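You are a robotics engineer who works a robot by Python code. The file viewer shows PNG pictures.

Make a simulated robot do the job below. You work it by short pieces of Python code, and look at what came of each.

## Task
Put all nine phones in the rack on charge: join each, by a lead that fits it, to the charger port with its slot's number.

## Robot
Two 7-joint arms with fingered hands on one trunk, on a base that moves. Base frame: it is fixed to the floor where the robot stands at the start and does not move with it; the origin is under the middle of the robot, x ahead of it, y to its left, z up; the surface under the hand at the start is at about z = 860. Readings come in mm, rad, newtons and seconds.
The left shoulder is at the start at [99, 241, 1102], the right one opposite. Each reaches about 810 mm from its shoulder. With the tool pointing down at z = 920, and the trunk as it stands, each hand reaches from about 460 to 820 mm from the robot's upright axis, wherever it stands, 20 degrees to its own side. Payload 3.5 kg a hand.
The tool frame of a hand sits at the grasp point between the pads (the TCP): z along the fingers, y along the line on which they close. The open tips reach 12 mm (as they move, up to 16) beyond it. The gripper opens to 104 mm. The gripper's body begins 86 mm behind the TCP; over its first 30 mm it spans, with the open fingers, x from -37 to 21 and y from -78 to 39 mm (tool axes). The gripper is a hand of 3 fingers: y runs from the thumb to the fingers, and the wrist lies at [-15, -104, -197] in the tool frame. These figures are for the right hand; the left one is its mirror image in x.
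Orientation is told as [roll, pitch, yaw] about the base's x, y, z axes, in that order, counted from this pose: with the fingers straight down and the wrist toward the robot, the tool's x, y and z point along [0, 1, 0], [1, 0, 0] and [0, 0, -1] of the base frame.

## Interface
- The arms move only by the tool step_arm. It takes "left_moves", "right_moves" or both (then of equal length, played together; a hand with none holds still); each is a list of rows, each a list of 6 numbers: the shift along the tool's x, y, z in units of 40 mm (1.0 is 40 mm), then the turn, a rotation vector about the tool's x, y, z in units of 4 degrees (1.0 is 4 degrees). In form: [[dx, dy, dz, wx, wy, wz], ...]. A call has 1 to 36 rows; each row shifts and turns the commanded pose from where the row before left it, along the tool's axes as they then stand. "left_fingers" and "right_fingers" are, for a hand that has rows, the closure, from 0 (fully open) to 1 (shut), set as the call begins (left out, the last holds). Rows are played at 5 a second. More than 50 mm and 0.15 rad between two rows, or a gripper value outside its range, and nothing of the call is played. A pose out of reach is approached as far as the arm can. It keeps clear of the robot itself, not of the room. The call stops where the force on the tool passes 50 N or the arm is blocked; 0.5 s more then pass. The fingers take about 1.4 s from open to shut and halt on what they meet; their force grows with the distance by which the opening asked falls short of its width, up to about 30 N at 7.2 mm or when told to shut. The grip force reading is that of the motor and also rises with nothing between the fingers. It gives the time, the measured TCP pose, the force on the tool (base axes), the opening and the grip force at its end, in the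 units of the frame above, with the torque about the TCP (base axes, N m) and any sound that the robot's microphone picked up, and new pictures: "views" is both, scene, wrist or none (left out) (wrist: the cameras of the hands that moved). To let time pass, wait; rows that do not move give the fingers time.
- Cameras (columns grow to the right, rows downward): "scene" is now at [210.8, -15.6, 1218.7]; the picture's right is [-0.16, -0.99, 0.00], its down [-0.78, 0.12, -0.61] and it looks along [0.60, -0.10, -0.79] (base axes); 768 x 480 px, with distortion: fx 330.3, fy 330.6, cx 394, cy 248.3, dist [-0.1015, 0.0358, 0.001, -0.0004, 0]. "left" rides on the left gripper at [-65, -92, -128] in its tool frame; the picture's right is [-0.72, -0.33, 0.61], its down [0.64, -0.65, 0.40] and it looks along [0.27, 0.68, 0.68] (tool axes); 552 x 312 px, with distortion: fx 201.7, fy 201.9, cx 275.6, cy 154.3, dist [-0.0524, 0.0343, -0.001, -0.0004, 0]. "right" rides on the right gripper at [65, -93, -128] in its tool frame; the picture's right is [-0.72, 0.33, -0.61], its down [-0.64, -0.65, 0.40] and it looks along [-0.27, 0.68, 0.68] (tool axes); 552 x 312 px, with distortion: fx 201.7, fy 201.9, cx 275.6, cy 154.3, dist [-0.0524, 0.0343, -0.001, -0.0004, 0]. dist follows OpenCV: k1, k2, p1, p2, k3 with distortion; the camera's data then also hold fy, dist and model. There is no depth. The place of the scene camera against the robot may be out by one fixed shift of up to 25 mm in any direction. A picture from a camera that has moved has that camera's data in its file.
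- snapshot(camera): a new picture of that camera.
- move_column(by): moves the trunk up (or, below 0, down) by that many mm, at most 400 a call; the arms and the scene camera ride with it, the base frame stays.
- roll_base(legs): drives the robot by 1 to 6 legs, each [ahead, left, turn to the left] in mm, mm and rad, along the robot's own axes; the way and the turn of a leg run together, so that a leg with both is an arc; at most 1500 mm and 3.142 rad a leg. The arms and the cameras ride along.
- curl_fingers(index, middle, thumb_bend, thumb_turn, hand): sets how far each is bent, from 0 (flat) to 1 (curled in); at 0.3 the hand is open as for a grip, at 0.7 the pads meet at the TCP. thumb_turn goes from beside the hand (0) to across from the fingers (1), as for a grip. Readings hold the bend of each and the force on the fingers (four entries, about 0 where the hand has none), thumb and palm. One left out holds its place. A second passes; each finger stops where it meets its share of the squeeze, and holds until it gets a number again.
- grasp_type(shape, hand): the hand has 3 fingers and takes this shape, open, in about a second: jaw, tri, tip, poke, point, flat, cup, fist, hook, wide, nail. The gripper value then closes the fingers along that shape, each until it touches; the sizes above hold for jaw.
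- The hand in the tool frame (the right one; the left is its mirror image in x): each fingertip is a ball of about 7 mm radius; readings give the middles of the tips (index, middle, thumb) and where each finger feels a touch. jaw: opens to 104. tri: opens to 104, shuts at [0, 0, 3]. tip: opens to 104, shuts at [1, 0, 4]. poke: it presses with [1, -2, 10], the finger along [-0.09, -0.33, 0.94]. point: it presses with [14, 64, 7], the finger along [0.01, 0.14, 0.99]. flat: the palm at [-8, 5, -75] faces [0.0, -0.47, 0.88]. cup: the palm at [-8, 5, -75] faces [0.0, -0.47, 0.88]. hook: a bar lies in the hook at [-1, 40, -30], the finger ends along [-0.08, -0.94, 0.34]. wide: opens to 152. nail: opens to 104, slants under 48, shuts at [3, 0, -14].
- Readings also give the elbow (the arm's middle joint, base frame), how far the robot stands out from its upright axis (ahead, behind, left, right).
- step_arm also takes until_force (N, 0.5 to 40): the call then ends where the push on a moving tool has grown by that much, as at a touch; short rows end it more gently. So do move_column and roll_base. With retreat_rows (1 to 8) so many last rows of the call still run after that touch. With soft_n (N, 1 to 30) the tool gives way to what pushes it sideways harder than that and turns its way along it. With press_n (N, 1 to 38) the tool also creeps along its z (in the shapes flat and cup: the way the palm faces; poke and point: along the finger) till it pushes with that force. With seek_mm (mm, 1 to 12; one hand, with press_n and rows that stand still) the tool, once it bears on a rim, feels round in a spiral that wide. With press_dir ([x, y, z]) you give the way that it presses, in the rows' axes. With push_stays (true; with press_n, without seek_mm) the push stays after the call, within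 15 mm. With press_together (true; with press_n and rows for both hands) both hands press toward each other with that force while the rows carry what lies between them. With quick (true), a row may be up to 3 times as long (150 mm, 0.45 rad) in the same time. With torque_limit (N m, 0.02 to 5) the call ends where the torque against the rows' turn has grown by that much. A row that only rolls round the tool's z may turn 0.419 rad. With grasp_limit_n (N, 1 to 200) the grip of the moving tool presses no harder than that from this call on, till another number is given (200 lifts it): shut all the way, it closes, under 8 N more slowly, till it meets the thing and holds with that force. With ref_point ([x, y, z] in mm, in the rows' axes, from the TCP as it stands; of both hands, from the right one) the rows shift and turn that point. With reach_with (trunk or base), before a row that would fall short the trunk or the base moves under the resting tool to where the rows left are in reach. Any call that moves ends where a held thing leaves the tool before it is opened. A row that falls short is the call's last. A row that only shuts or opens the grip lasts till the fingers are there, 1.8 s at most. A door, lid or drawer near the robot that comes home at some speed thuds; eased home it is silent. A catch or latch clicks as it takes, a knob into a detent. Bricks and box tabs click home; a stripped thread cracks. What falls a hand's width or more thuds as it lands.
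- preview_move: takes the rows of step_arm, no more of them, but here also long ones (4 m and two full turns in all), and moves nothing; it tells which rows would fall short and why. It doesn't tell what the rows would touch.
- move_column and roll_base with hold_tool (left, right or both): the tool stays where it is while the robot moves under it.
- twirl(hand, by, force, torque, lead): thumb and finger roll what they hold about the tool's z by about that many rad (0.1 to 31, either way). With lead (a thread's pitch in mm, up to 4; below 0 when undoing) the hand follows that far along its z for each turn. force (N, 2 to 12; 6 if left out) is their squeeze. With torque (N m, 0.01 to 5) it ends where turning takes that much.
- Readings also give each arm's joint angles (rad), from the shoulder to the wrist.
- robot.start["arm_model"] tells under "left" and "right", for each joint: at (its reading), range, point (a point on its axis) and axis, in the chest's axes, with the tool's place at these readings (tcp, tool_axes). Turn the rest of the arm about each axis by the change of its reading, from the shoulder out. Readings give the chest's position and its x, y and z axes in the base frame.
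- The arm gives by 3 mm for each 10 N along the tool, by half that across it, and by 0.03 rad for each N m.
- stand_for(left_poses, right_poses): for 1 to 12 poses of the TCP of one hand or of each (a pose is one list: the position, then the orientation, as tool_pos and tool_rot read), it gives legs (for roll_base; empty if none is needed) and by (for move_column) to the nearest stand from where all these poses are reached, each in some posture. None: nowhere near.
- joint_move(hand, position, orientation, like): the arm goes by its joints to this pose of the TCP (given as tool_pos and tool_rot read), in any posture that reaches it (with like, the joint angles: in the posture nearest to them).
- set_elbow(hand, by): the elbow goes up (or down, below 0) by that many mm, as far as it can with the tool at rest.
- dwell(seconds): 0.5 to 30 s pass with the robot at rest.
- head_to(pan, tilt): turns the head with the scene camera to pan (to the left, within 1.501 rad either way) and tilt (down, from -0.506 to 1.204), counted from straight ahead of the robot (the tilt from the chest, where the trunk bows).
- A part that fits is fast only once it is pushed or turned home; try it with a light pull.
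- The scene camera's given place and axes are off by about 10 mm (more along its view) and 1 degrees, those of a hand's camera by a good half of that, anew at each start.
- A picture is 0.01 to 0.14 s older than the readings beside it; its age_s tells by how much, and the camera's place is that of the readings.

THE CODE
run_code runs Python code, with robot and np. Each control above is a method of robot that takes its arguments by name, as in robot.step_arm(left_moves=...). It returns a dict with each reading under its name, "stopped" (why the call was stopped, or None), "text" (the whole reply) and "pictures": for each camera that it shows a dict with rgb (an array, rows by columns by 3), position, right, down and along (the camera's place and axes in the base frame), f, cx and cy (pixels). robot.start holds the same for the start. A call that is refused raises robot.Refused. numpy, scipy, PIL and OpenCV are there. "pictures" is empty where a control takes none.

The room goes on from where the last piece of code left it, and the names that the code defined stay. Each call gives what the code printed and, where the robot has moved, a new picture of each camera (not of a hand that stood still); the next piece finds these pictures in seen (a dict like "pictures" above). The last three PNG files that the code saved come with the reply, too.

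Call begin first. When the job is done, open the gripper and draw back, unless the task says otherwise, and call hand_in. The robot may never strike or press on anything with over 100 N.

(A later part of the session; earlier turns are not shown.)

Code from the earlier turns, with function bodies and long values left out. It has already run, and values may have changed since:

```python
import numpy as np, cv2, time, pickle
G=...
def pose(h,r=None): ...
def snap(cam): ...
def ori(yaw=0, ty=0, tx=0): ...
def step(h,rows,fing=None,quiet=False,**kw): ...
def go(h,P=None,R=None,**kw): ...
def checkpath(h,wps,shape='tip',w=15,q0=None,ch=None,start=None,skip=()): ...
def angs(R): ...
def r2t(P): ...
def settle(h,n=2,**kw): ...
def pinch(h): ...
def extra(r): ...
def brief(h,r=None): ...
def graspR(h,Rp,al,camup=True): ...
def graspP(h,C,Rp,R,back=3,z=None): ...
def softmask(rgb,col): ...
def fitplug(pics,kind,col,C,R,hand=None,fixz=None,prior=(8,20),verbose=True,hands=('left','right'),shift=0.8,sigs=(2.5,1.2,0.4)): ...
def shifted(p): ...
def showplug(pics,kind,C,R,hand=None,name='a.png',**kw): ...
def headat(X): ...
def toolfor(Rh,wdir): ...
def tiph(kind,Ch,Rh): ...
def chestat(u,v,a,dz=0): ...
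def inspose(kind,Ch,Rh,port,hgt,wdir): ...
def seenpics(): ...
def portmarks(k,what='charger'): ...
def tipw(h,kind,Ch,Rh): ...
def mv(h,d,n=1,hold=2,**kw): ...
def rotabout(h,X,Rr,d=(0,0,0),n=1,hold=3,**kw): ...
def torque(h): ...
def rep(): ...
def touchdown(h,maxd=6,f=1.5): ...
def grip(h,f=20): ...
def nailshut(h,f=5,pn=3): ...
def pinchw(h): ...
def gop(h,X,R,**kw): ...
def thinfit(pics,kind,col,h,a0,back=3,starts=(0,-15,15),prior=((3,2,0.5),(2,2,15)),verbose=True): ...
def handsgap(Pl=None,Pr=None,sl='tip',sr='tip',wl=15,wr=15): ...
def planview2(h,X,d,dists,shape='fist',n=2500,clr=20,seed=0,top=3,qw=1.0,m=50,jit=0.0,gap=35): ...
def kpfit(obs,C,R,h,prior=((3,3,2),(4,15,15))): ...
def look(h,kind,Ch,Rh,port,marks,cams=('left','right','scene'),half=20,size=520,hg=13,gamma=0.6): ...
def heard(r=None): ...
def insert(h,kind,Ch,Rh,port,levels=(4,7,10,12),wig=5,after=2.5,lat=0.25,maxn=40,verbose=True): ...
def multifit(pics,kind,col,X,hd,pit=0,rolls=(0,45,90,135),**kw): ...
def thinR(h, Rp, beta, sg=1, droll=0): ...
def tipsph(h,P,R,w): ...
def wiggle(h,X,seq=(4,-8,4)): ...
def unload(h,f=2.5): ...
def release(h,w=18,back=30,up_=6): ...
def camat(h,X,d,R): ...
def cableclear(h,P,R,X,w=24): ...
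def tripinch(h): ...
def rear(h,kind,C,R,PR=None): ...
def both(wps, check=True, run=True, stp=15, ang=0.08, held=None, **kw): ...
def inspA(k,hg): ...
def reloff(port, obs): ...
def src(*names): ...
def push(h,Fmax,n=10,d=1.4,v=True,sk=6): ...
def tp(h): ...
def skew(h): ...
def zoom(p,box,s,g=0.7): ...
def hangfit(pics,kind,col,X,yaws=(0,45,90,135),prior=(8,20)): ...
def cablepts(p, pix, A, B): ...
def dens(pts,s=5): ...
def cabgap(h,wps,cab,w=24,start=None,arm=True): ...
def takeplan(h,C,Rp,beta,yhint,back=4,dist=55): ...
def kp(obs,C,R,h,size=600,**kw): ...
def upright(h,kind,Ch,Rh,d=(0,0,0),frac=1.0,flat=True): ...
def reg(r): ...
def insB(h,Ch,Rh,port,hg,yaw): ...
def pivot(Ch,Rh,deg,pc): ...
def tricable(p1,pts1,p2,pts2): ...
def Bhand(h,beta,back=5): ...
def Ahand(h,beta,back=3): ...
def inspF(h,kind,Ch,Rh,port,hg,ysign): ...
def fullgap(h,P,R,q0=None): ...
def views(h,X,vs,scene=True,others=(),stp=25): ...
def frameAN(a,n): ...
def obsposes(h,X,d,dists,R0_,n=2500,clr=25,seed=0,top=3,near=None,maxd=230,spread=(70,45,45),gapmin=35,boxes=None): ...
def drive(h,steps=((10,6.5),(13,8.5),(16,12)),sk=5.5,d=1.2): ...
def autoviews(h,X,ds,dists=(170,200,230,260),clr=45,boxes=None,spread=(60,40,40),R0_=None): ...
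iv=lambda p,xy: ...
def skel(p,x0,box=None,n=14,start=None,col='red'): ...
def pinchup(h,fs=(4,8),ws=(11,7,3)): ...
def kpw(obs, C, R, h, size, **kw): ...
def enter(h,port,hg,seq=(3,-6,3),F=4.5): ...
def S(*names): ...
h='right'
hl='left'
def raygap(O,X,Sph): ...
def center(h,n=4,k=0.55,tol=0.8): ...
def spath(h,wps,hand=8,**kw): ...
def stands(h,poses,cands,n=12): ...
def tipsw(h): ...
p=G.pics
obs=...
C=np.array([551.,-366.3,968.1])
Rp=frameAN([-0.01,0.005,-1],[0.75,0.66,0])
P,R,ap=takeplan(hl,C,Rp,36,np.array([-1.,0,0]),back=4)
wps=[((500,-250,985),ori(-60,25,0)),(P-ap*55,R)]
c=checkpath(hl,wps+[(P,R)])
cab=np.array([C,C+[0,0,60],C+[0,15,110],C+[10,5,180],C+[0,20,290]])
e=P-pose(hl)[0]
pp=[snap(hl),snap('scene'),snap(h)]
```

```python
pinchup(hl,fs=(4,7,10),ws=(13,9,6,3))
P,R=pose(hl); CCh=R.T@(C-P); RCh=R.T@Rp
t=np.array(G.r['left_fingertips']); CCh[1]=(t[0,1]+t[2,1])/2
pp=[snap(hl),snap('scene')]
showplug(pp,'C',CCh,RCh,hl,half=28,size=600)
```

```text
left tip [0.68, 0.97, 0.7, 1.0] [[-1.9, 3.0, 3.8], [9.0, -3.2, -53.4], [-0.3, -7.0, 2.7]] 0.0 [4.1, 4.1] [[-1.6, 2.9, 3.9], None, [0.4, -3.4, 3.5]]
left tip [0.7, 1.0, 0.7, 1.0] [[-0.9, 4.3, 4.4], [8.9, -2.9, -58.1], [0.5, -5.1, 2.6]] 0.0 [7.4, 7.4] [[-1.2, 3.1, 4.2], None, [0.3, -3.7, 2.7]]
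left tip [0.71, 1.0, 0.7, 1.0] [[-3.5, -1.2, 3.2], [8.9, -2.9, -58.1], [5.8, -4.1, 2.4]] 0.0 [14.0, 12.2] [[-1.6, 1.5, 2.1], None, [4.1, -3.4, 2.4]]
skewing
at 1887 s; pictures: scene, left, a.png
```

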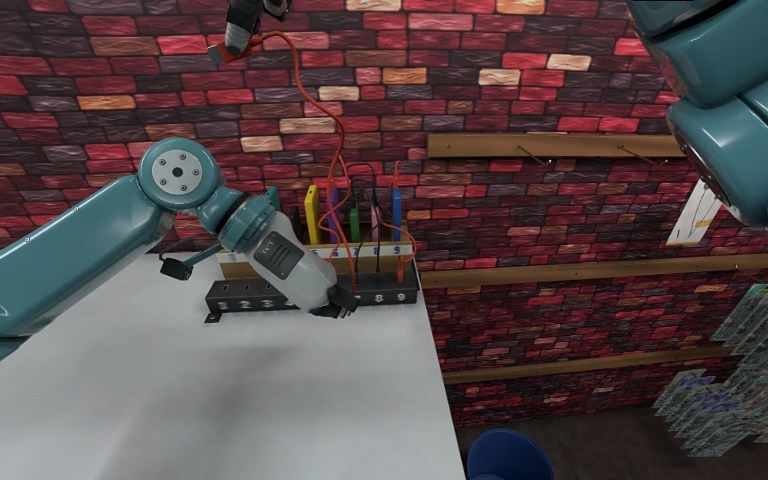

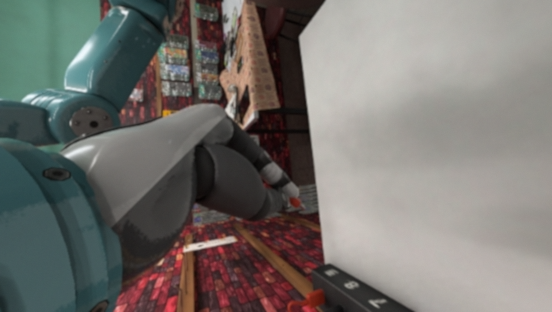

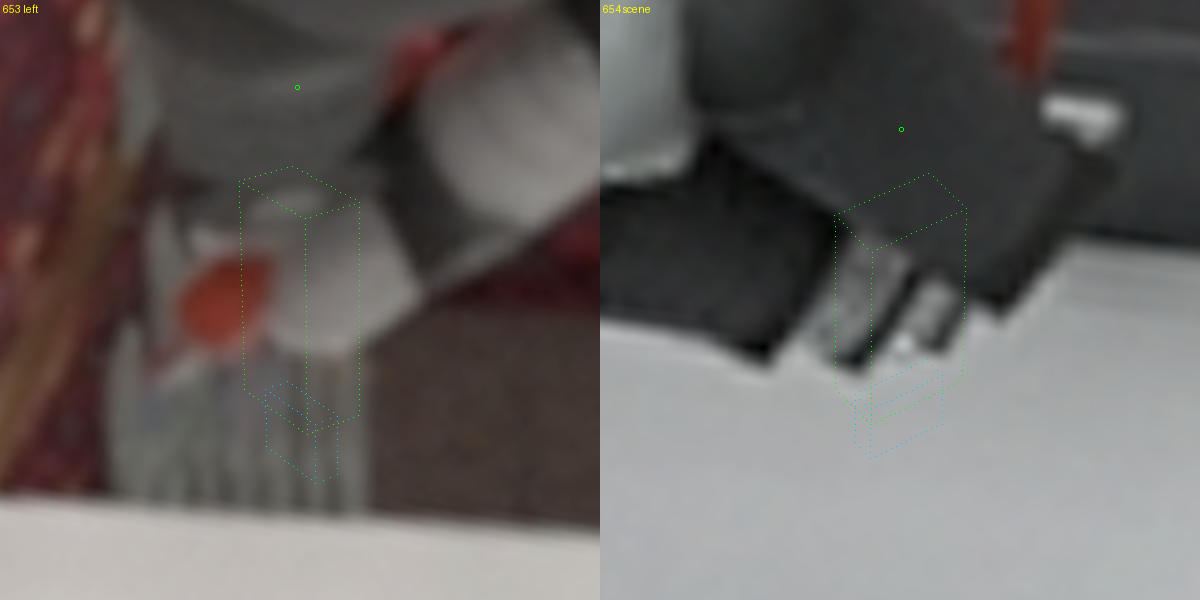

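```python
step(hl,[[0]*6]*3,fing=1-20/103.,quiet=True); reg(robot.dwell(seconds=4.)); tp(hl)
pp=[snap(hl),snap('scene'),snap(h)]; G.shift={}
showplug(pp,'C',C,Rp,None,half=28,size=600,marks=tipsw(hl)[[0,2]])
```

```text
left tip [0.61, 0.93, 0.62, 1.0] [[-0.3, 16.8, 3.4], [9.1, -4.4, -47.0], [0.1, -19.2, 3.2]] 19.9 [0.0, 0.1] None
at 1892 s; pictures: scene, left, a.png
```

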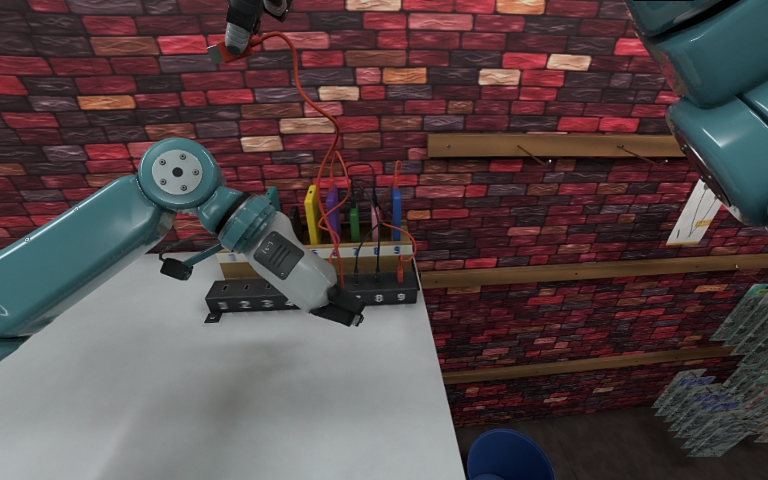

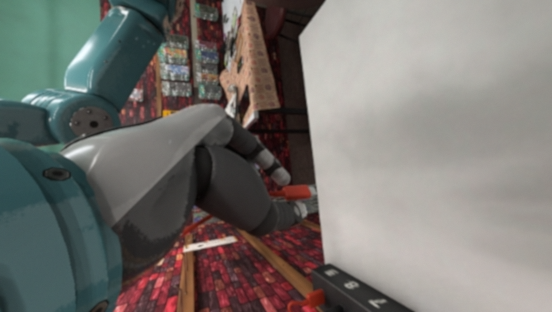

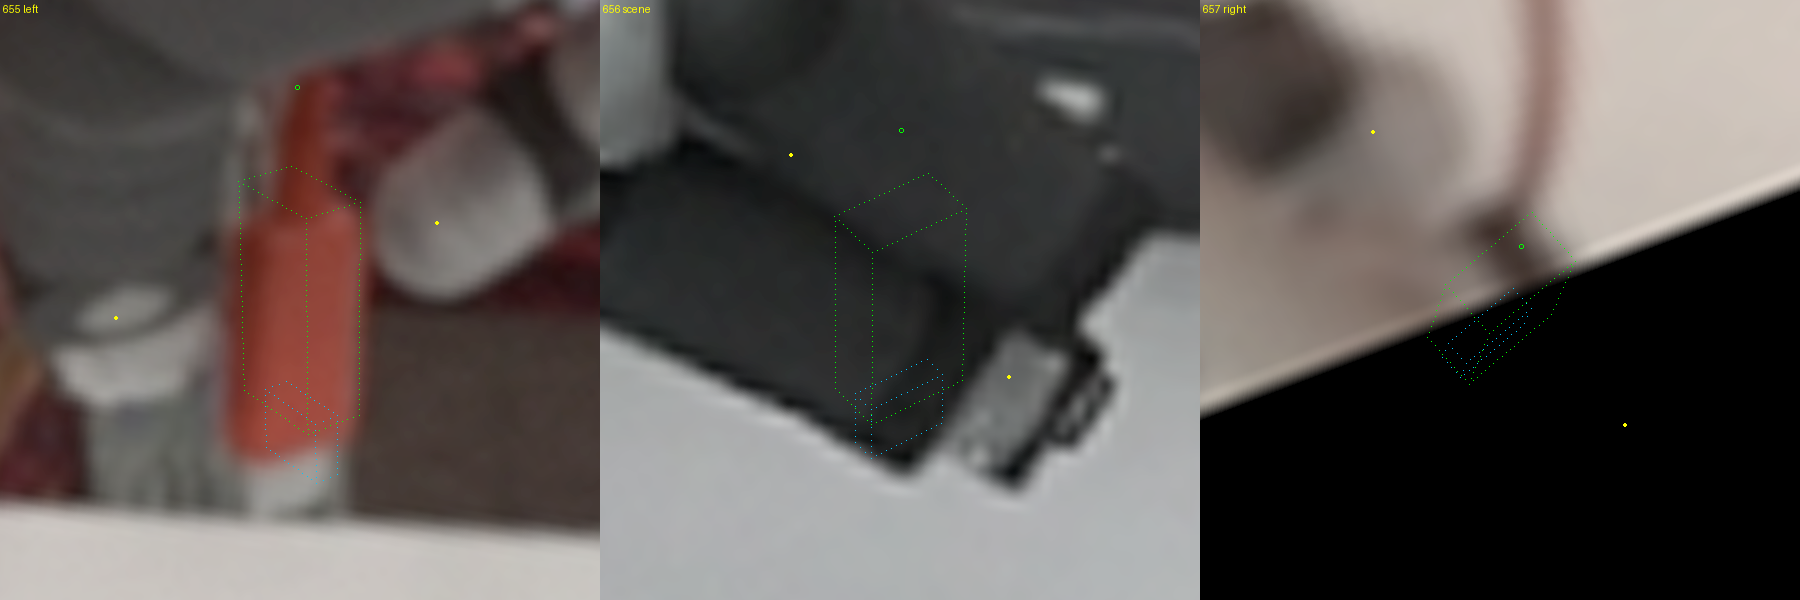

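```python
go(hl,pose(hl)[0]-ap*60,stp=10,quiet=True)
for w in (16,13,10,7,4,1):
    step(hl,[[0]*6]*2,fing=1-w/103.,grasp_limit_n=4,quiet=True); t=np.array(G.r['left_fingertips']); print(w,G.r['left_grip_width'],t[0],t[2],round(t[0,1]-t[2,1],1),G.r['left_finger forces'][0::4])
step(hl,[[0]*6]*2,fing=1-20/103.,quiet=True)
pp=views(hl,C,[((-70,45,115),ori(-30,0,10)),((-85,5,105),ori(-5,0,15))])
showplug(pp,'C',C,Rp,None,half=25,size=600)
```

```text
16 17.3 [-0.7 15.   3.8] [ -0.1 -17.1   3.1] 32.1 [0.1, 0.1]
13 12.8 [-1.   9.7  3.2] [  0.2 -12.2   1.7] 21.9 [0.1, 0.0]
10 8.1 [-0.4 12.   3.9] [  0.4 -12.    3.9] 24.0 [0.1, 0.0]
7 5.8 [-1.  10.   4.4] [  0.4 -12.    3.9] 22.0 [0.1, 0.0]
4 3.1 [-1.4  9.   4.4] [  0.1 -10.4   3.6] 19.4 [0.0, 0.1]
1 0.0 [-2.1  3.2  4. ] [ 0.5 -7.   4.2] 10.2 [0.0, 0.0]
view [ 572. -301.  931.] cable 43.8 gap (88.3, np.float64(0.0)) (67.0, 'table', 28) 0.0 True
view [ 526. -303.  916.] cable 37.4 gap (94.5, np.float64(0.0)) (49.6, 'table', 28) 0.0 True
at 1908 s; pictures: scene, left, a.png
```

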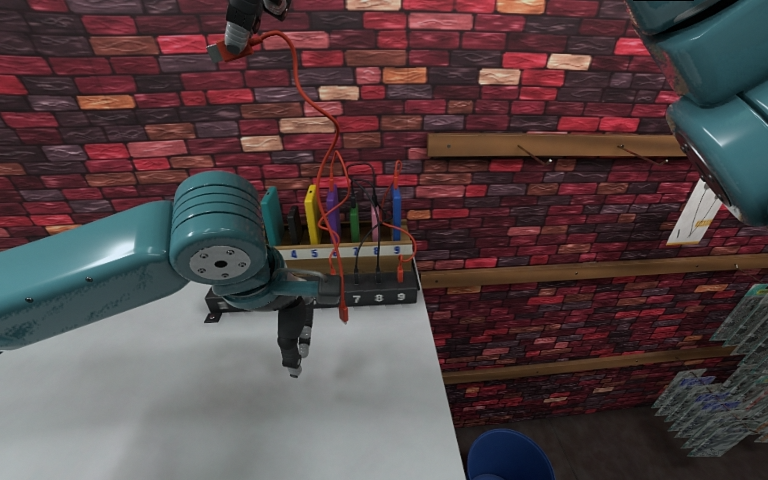

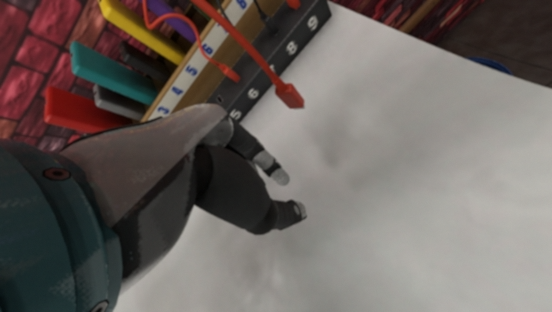

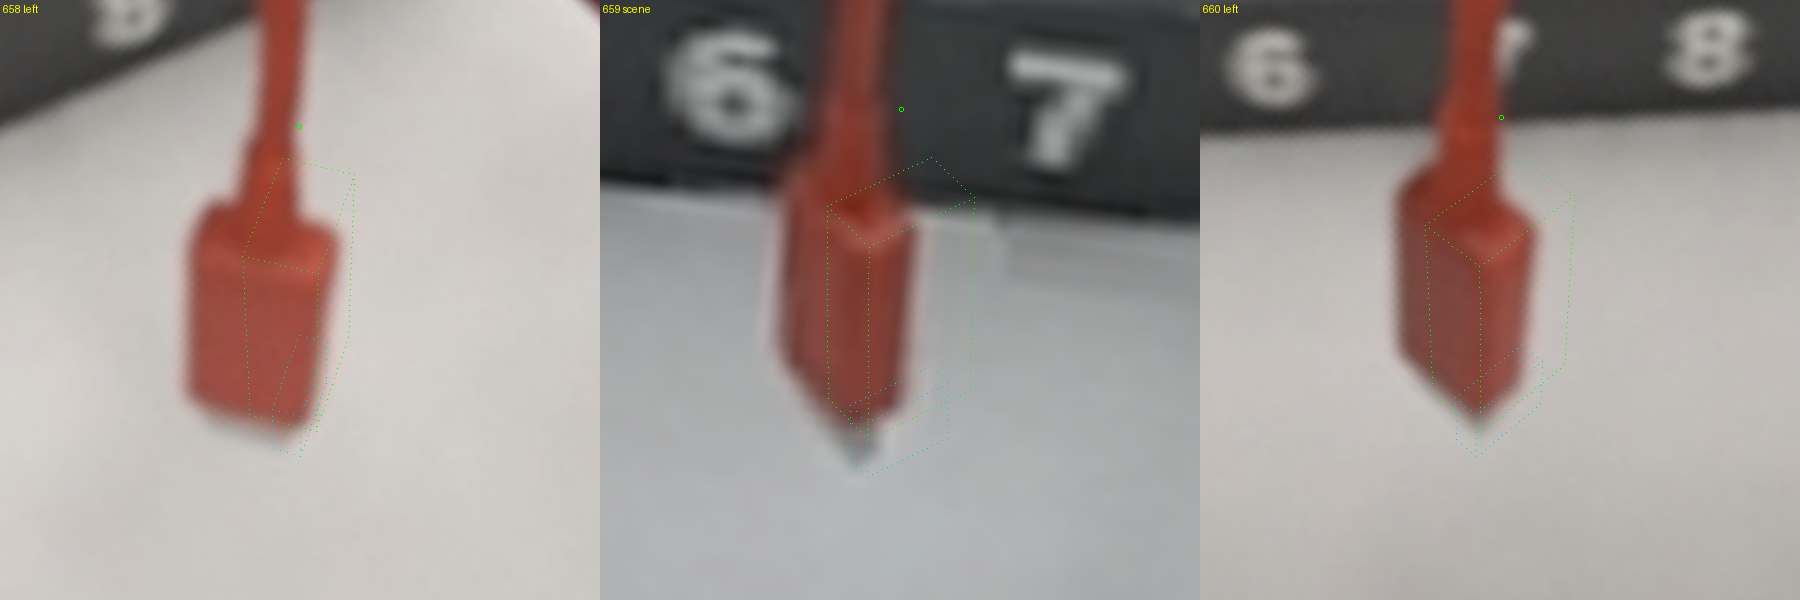

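```python
def gaplog(hh,seq,lim,rows=1,extra=2):
    out=[]
    for w in seq:
        for k in range(extra):
            step(hh,[[0]*6]*rows,fing=(1-w/103. if k==0 else None),grasp_limit_n=lim,quiet=True); t=np.array(G.r[hh+'_fingertips'])
            out.append(f"w{w}@{G.r['t']%100:.1f}: {G.r[hh+'_grip_width']} i{t[0,1]:.1f} t{t[2,1]:.1f} b{G.r[hh+'_bend'][0]},{G.r[hh+'_bend'][2]}")
    print(' | '.join(out))
gaplog(hl,(20,14,9,5,0),4)
gaplog(hl,(20,11,7,3,0),10)
step(hl,[[0]*6]*2,fing=1-20/103.,quiet=True)
print(G.r['text'])
```

```text
w20@8.3: 18.0 i16.8 t-19.0 b0.62,0.63 | w20@8.6: 18.0 i16.8 t-19.0 b0.62,0.63 | w14@9.4: 16.1 i11.8 t-12.0 b0.67,0.64 | w14@9.8: 13.4 i15.2 t-15.2 b0.64,0.65 | w9@10.7: 8.0 i11.3 t-12.4 b0.66,0.68 | w9@11.1: 9.3 i11.3 t-13.2 b0.66,0.67 | w5@12.1: 2.3 i10.1 t-9.6 b0.66,0.69 | w5@12.4: 3.6 i10.1 t-10.6 b0.66,0.69 | w0@13.2: 0.0 i3.4 t-6.3 b0.68,0.7 | w0@14.0: 0.0 i4.7 t-6.3 b0.68,0.7
w20@15.2: 18.9 i16.9 t-16.8 b0.62,0.62 | w20@15.5: 19.6 i16.9 t-16.8 b0.62,0.62 | w11@16.5: 12.7 i8.3 t-11.3 b0.7,0.65 | w11@16.8: 9.6 i11.9 t-12.5 b0.66,0.66 | w7@17.6: 8.4 i4.8 t-5.8 b0.71,0.66 | w7@17.9: 6.3 i11.4 t-10.9 b0.66,0.67 | w3@18.7: 5.7 i5.4 t-6.3 b0.71,0.68 | w3@19.4: 6.3 i8.8 t-9.9 b0.68,0.68 | w0@20.4: 0.1 i5.0 t-3.0 b0.7,0.7 | w0@21.1: 0.1 i5.0 t-3.0 b0.7,0.7
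t: 1922.5
left_tool_pos: [425.7, -434.3, 916.8]
left_tool_rot: [-0.006, 0.26, -0.365]
left_wrist_force: [0.4, -1.0, 0.1]
left_mean force: [-0.33, 0.0, -0.3]
left_torque: [-0.02, -0.02, 0.0]
left_grip_width: 21.7
left_gripper_force: 0.1
left_shape: tip
left_bend: [0.61, 0.93, 0.62, 1.0]
left_finger forces: [0.0, 0.0, 0.0, 0.0, 0.0, 0.0]
left_fingertips: [[-0.3, 17.6, 4.0], [7.5, -4.1, -48.4], [0.9, -18.9, 3.5]]
left_joint angles: [1.641, 0.538, -1.29, 1.962, 1.152, -1.688, 1.239]
left_elbow: [380.4, -128.5, 1072.2]
right_tool_pos: [446.4, -441.9, 1263.3]
right_tool_rot: [0.581, -0.075, -0.228]
right_wrist_force: [0.5, 0.6, -0.4]
right_mean force: [0.0, 0.09, -0.21]
right_torque: [0.05, -0.02, 0.01]
right_grip_width: 6.8
right_gripper_force: 9.9
right_shape: tip
right_bend: [0.69, 1.0, 0.68, 1.0]
right_finger forces: [8.5, 0.0, 0.1, 0.1, 8.4, 0.1]
right_fingertips: [[0.6, 7.6, 3.4], [-7.7, -2.4, -57.7], [1.4, -9.2, 2.1]]
right_touch: [[0.6, 3.8, 2.7], -, [0.6, -3.7, 3.3]]
right_joint angles: [2.15, 0.098, -0.918, 1.419, 1.223, -1.611, 1.438]
right_elbow: [223.6, -725.6, 1225.4]
left joints allow a turn about the tool's z of: [2.618, -2.269]
trunk travel left (down, up): [-201.0, 553.0]
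robot x, y, heading: [-72.4, -384.8, -0.269]
stands out: [558.0, 240.0, 437.0, 318.0]
chest position: [2.7, -410.0, 1108.2]
chest axes: [[0.941, -0.2576, -0.2195], [0.264, 0.9645, 0.0], [0.2117, -0.0579, 0.9756]]
head pan, tilt: [-0.087, 0.579]
at 1923 s; pictures: scene, left
```

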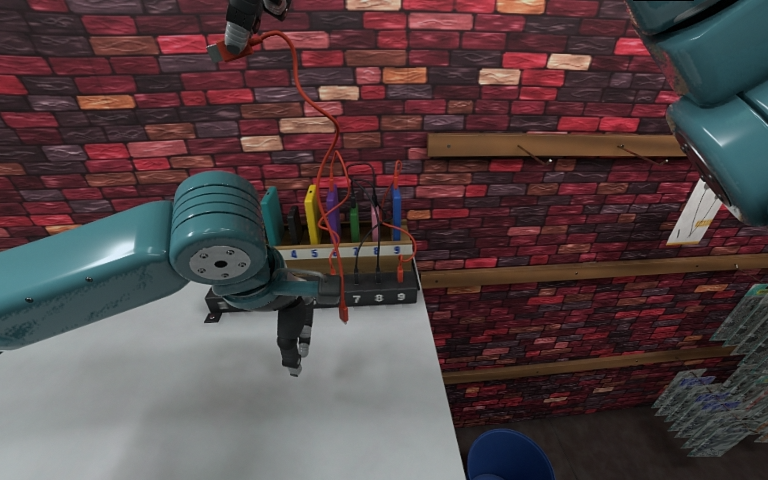

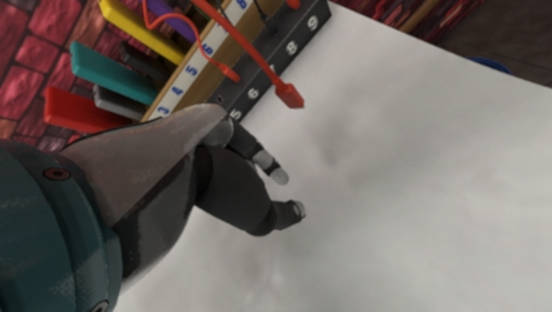

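```python
def curl(hh,i=None,t=None,m=None,tt=None,v=True):
    kw={k:float(x) for k,x in (('index',i),('thumb_bend',t),('middle',m),('thumb_turn',tt)) if x is not None}
    reg(robot.curl_fingers(hand=hh,**kw))
    if v: tp(hh)
for b in (0.62,0.64,0.655,0.67,0.68,0.69,0.70):
    curl(hl,b,b,m=1.0)
settle(hl,2); tp(hl)
```

```text
left fingers [0.62, 1.0, 0.61, 1.0] [[-6.2, 17.8, 3.8], [10.4, -7.4, -56.7], [0.0, -19.6, 2.9]] 21.1 [0.1, 0.1] None
left fingers [0.64, 1.0, 0.63, 1.0] [[-6.5, 14.8, 3.9], [10.4, -7.4, -56.7], [0.3, -16.5, 2.9]] 16.0 [0.0, 0.0] None
left fingers [0.65, 1.0, 0.64, 1.0] [[-5.8, 14.0, 4.9], [10.4, -7.4, -56.7], [-0.1, -15.2, 2.8]] 14.0 [0.0, 0.0] None
left fingers [0.67, 1.0, 0.66, 1.0] [[-6.8, 10.8, 4.4], [10.4, -7.4, -56.7], [0.3, -11.9, 2.9]] 8.7 [0.1, 0.1] None
left fingers [0.68, 1.0, 0.67, 1.0] [[-5.8, 9.7, 4.0], [10.4, -7.4, -56.7], [-0.3, -10.4, 3.6]] 6.7 [0.0, 0.0] None
left fingers [0.69, 1.0, 0.68, 1.0] [[-5.8, 8.5, 4.4], [10.4, -7.4, -56.7], [0.2, -9.1, 3.4]] 3.4 [0.0, 0.0] None
left fingers [0.7, 1.0, 0.69, 1.0] [[-6.2, 6.9, 4.3], [10.4, -7.4, -56.7], [-0.4, -7.9, 2.9]] 1.7 [0.0, 0.0] None
left fingers [0.7, 1.0, 0.69, 1.0] [[-6.2, 6.9, 4.3], [10.4, -7.4, -56.7], [-0.4, -7.9, 2.9]] 1.7 [0.0, 0.0] None
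at 1930 s; pictures: scene, left
```

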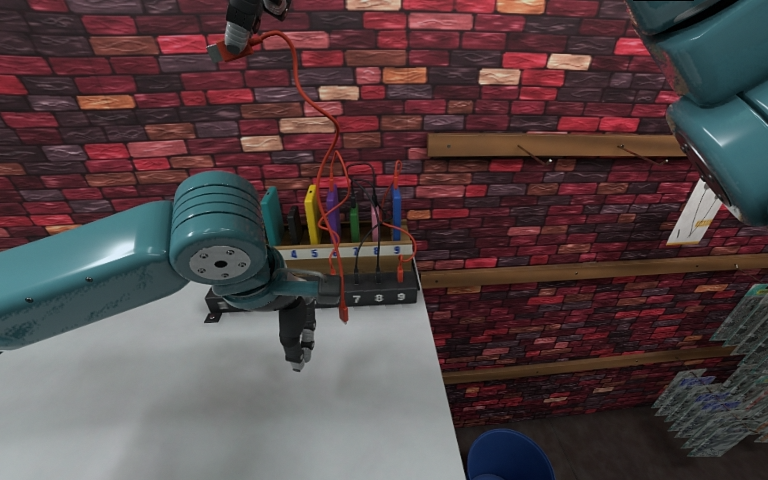

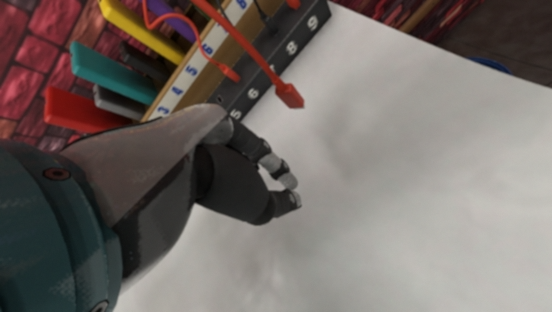

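```python
curl(hl,0.62,0.62,tt=0.95); curl(hl,0.68,0.68); curl(hl,0.62,0.62)
p=G.pics
C2,R2=hangfit([p[658],p[659],p[660]],'C','red',C+[0,3,0],yaws=(90,120,150),prior=(4,10))
showplug([p[658],p[659],p[660]],'C',C2,R2,None,half=25,size=600)
```

```text
left fingers [0.62, 1.0, 0.61, 0.98] [[-5.8, 16.7, 4.2], [10.4, -7.4, -56.7], [-5.9, -18.6, 3.0]] 21.4 [0.0, 0.0] None
left fingers [0.68, 1.0, 0.68, 0.98] [[-6.7, 9.8, 3.1], [10.4, -7.4, -56.7], [-5.5, -12.3, 4.1]] 6.1 [0.1, 0.0] None
left fingers [0.62, 1.0, 0.62, 0.98] [[-5.7, 17.0, 4.0], [10.4, -7.4, -56.7], [-7.3, -18.9, 2.4]] 21.8 [0.0, 0.0] None
hang [ 550.1 -362.3  972.4] axis [-0.05  0.08 -1.  ] normal [-0.48  0.87  0.09] nyaw 119 cost 135
at 1933 s; pictures: scene, left, a.png
```

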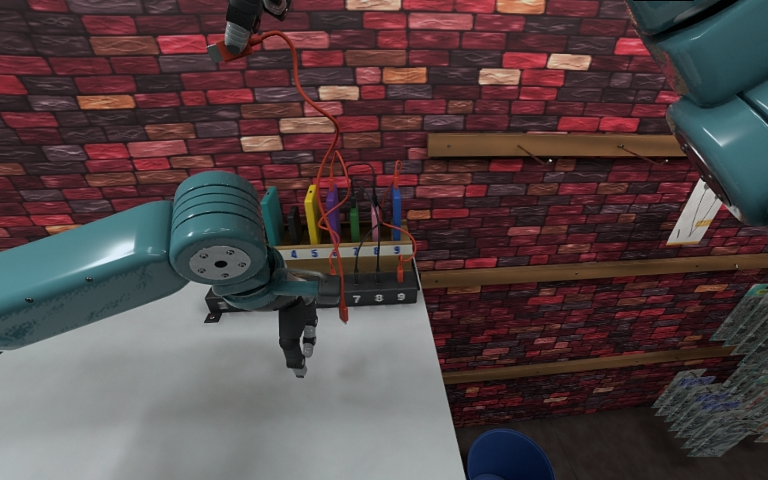

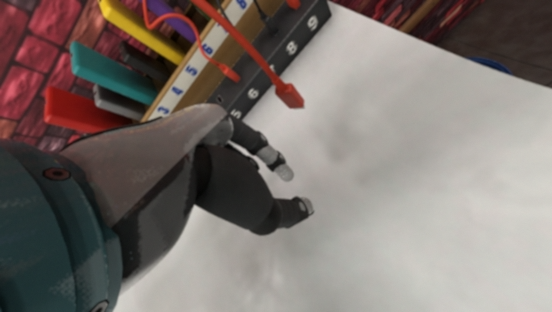

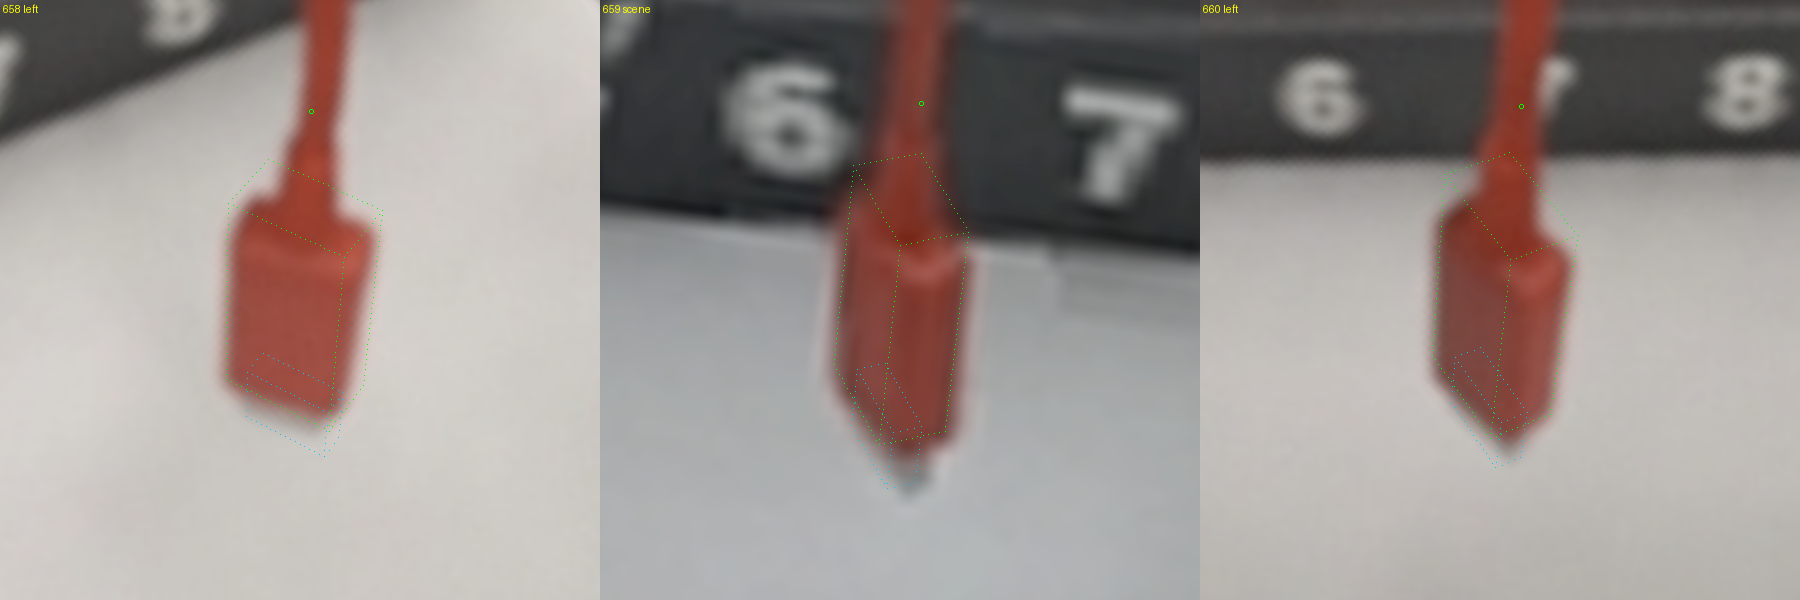

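```python
obs=[(p[658],(235,240),(-11,-5.25,3)),(p[658],(357,280),(-11,5.25,3)),(p[658],(227,382),(11,-5.25,3)),(p[658],(335,415),(11,5.25,3)),(p[658],(377,240),(-11,5.25,-3)),
(p[659],(312,283),(-11,5.25,3)),(p[659],(302,452),(11,5.25,3)),(p[659],(370,262),(-11,5.25,-3)),(p[659],(353,440),(11,5.25,-3)),(p[659],(232,375),(11,-5.25,3)),
(p[660],(325,290),(-11,5.25,3)),(p[660],(308,440),(11,5.25,3)),(p[660],(373,262),(-11,5.25,-3)),(p[660],(350,412),(11,5.25,-3)),(p[660],(240,220),(-11,-5.25,3)),(p[660],(235,375),(11,-5.25,3))]
C,Rp=kp(obs,C2,R2,None,prior=((8,8,8),(25,15,15))); print(Rp.T.round(2))
PINL=np.array([-6.2,-0.8,3.7])
def takeplan2(hh,C,Rp,beta,yhint,back=4,pin=None):
    P,R,ap=takeplan(hh,C,Rp,beta,np.array(yhint,float),back); return C-Rp[:,0]*back-R@pin,R,ap
P,R,ap=takeplan2(hl,C,Rp,36,(0,-1,0),3.5,PINL); print(P,angs(R).round(0),ap)
wps=[((495,-300,975),ori(-35,20,0)),(P-ap*55,R)]; c=checkpath(hl,wps+[(P,R)]); print(c,fullgap(hl,P,R))
cab=np.array([C,C+[0,0,60],C+[0,15,110],C+[10,5,180],C+[0,20,290]]); print(cabgap(hl,wps+[(P,R)],cab,w=20))
spath(hl,wps,stp=18); settle(hl,3)
go(hl,P-ap*12,R,stp=8,quiet=True); settle(hl,2); mv(hl,P-pose(hl)[0],n=3,hold=4); e=P-pose(hl)[0]
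if np.linalg.norm(e)>1.2: mv(hl,e*0.7,hold=3)
print(brief(hl),pose(hl)[0]-P); print('tips in plug frame',((tipsw(hl)[[0,2]]-C)@Rp).round(1))
pp=[snap(hl),snap('scene'),snap(h)]
showplug(pp,'C',C,Rp,None,half=28,size=600,marks=tipsw(hl)[[0,2]])
```

```text
kp change [  4.7  -1.8  -1.8 -10.6   5.   -4.6] rms 0.32 C [ 552.2 -362.7  967.5] a [0.063, 0.048, -0.997]
[[ 0.06  0.05 -1.  ]
 [-0.77 -0.63 -0.08]
 [-0.63  0.78 -0.  ]]
[ 554.3  -362.04  977.84] [-51.  41.  -0.] [0.78 0.63 0.  ]
{'hand': (63.4, 'table', 28), 'arm': (168.7, 'table', 6), 'err': np.float64(0.0), 'jump': np.float64(0.1), 'q': array([ 1.89,  0.35, -1.54,  2.12,  0.76, -1.58,  0.62])} (130.8, np.float64(0.1))
[(18.1, 6), (23.3, 40), (7.9, 47)]
t1936 l P[ 510.7 -394.5  978. ] F[-0.1  0.5  0.1] w21.9 ff(0.0, 0.1, 0.0) err 2.2 mm 0.4 deg
t1942 l P[ 554.  -362.4  977.7] F[ 0.3 -0.  -0.5] w21.9 ff(0.1, 0.1, 0.0) [-0.27 -0.34 -0.14]
tips in plug frame [[ -3.   -0.5 -19.3]
 [ -3.7   2.1  18. ]]
at 1942 s; pictures: scene, left, a.png
```

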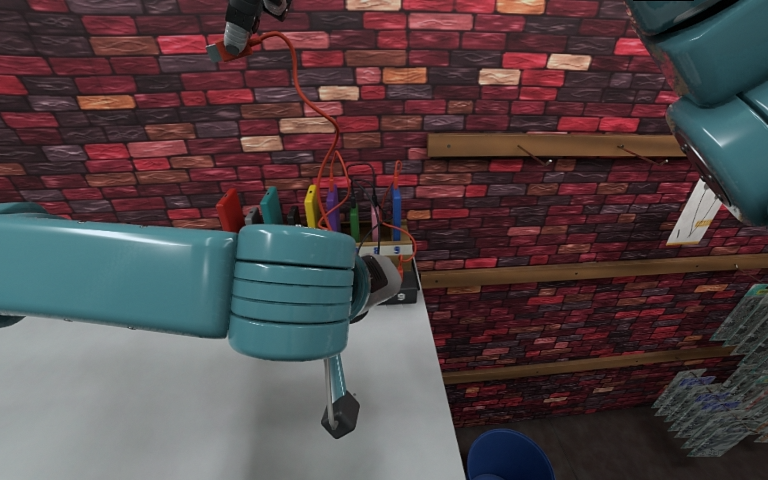

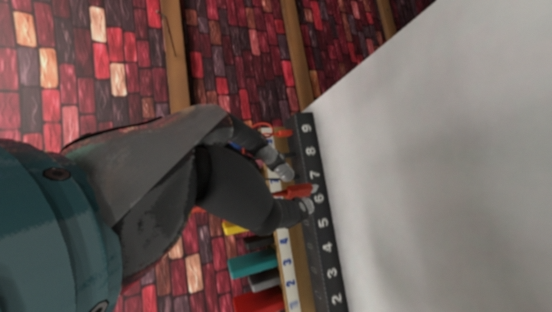

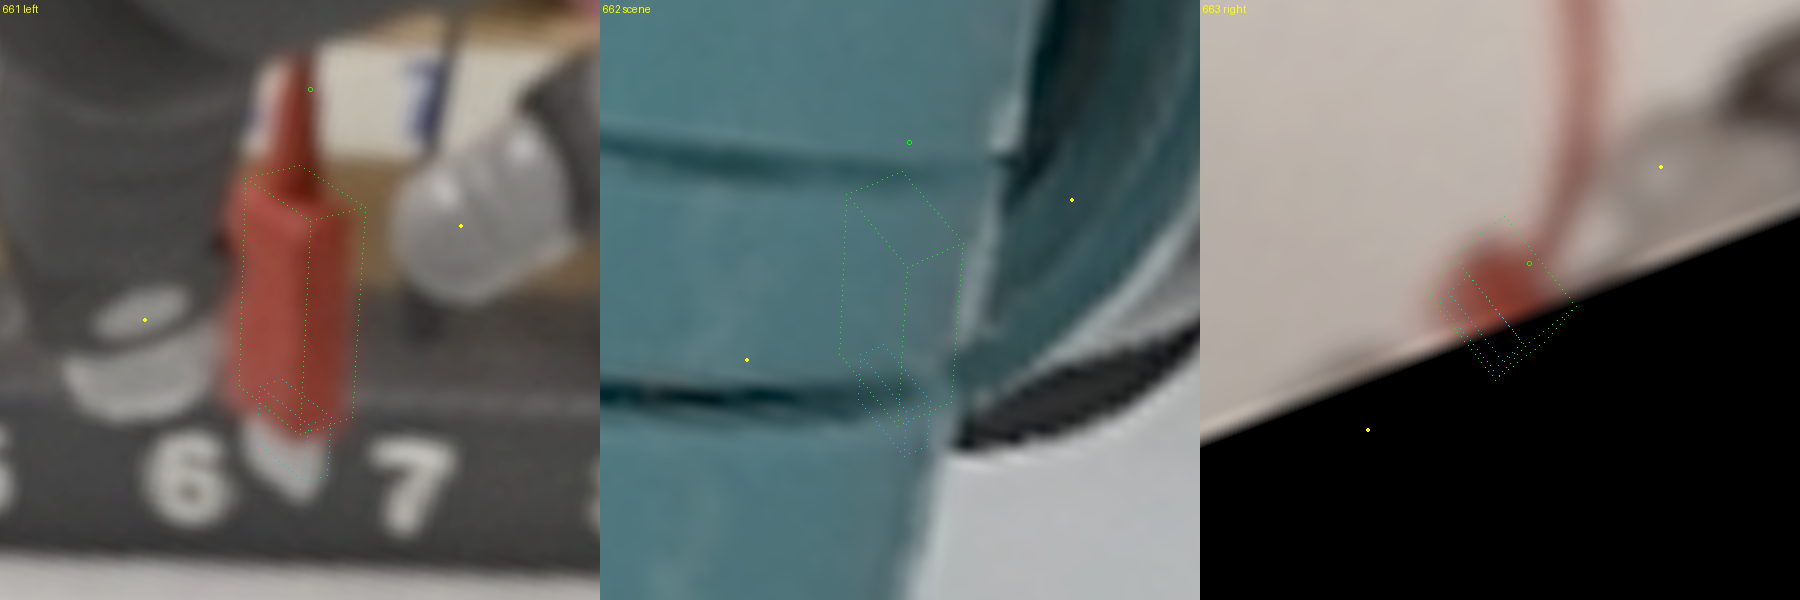

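```python
mv(hl,(-0.5,0.8,-0.9),hold=3,grasp_limit_n=12)
for b in (0.655,0.675,0.69,0.70):
    curl(hl,b,b+0.003)
    if min(G.r['left_finger forces'][0::4])>3: break
P,R=pose(hl); CCh=R.T@(C+[-0.5,0.8,-1]-P); RCh=R.T@Rp
pp=[snap(hl),snap(h)]
showplug(pp,'C',CCh,RCh,hl,half=28,size=600,marks=tipsw(hl)[[0,2]])
```

```text
left fingers [0.65, 1.0, 0.64, 0.98] [[-6.2, 13.9, 3.9], [10.5, -7.3, -58.5], [-7.1, -16.2, 2.6]] 14.5 [0.0, 0.1] None
left fingers [0.67, 1.0, 0.66, 0.98] [[-6.4, 10.5, 3.4], [10.5, -7.3, -58.5], [-5.5, -13.4, 3.4]] 9.0 [0.1, 0.1] None
left fingers [0.69, 1.0, 0.68, 0.98] [[-5.5, 8.4, 4.4], [10.5, -7.3, -58.5], [-7.9, -10.2, 3.1]] 3.6 [0.0, 0.0] None
left fingers [0.7, 1.0, 0.69, 0.98] [[-5.9, 6.9, 4.2], [10.5, -7.3, -58.5], [-7.9, -10.2, 3.1]] 1.8 [0.1, 0.0] None
at 1948 s; pictures: scene, left, a.png
```

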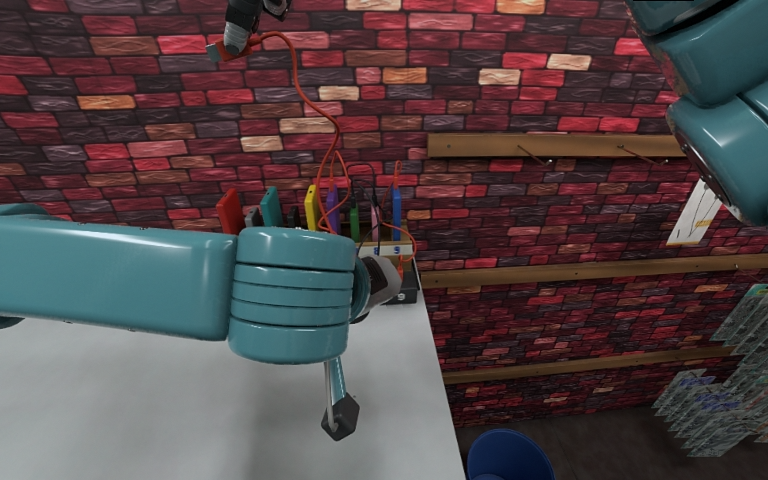

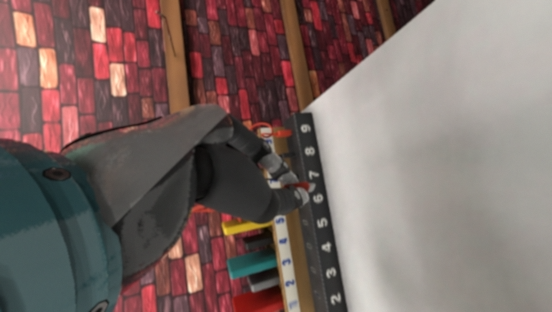

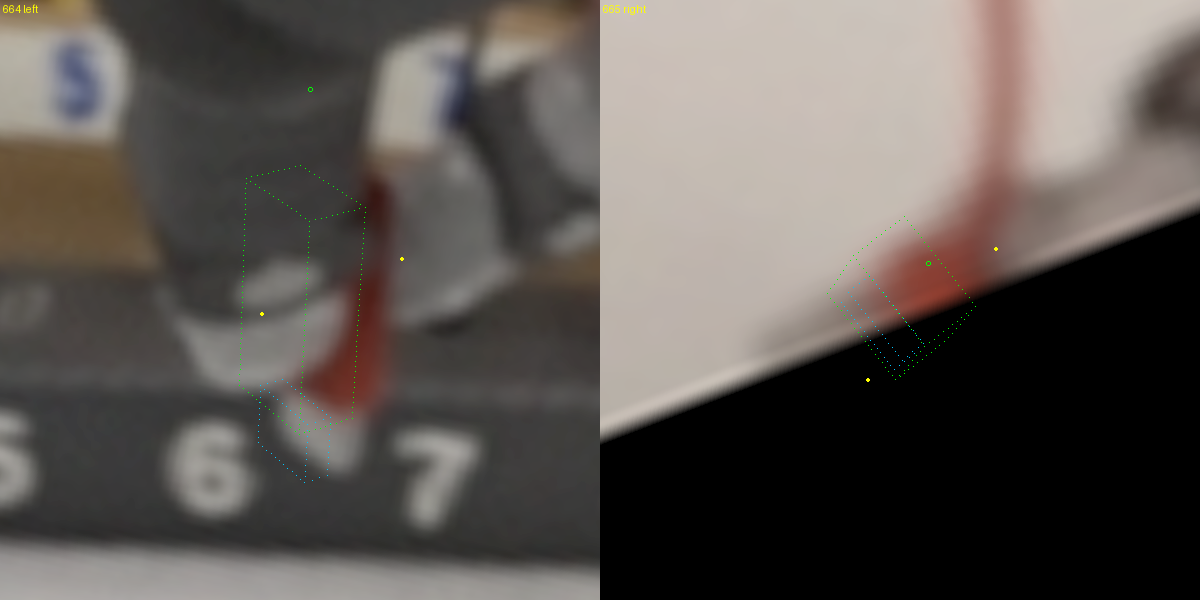

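```python
for b in (0.71,0.72,0.73,0.74,0.75):
    curl(hl,b,b-0.003)
    if min(G.r['left_finger forces'][0::4])>3: break
pp=[snap(hl),snap(h)]
showplug(pp,'C',CCh,RCh,hl,half=28,size=600,marks=tipsw(hl)[[0,2]])
```

```text
left fingers [0.71, 1.0, 0.7, 0.98] [[-5.3, 4.3, 2.6], [10.5, -7.3, -58.5], [-7.4, -8.3, 4.5]] 0.0 [1.7, 1.6] [[-5.7, 2.1, 3.5], None, [-5.8, -4.9, 4.6]]
left fingers [0.72, 1.0, 0.69, 0.99] [[-5.5, 0.8, 1.0], [10.5, -7.3, -58.5], [-5.6, -12.3, 4.2]] 0.0 [1.3, 1.2] [[-5.7, -2.9, 1.5], None, [-6.1, -9.0, 1.5]]
left fingers [0.72, 1.0, 0.7, 0.97] [[-6.1, 2.5, 0.7], [10.5, -7.3, -58.5], [-9.1, -10.0, 3.9]] 0.0 [3.3, 3.3] [[-7.6, -0.2, 4.3], None, [-8.0, -7.4, 4.3]]
at 1956 s; pictures: scene, a.png
```

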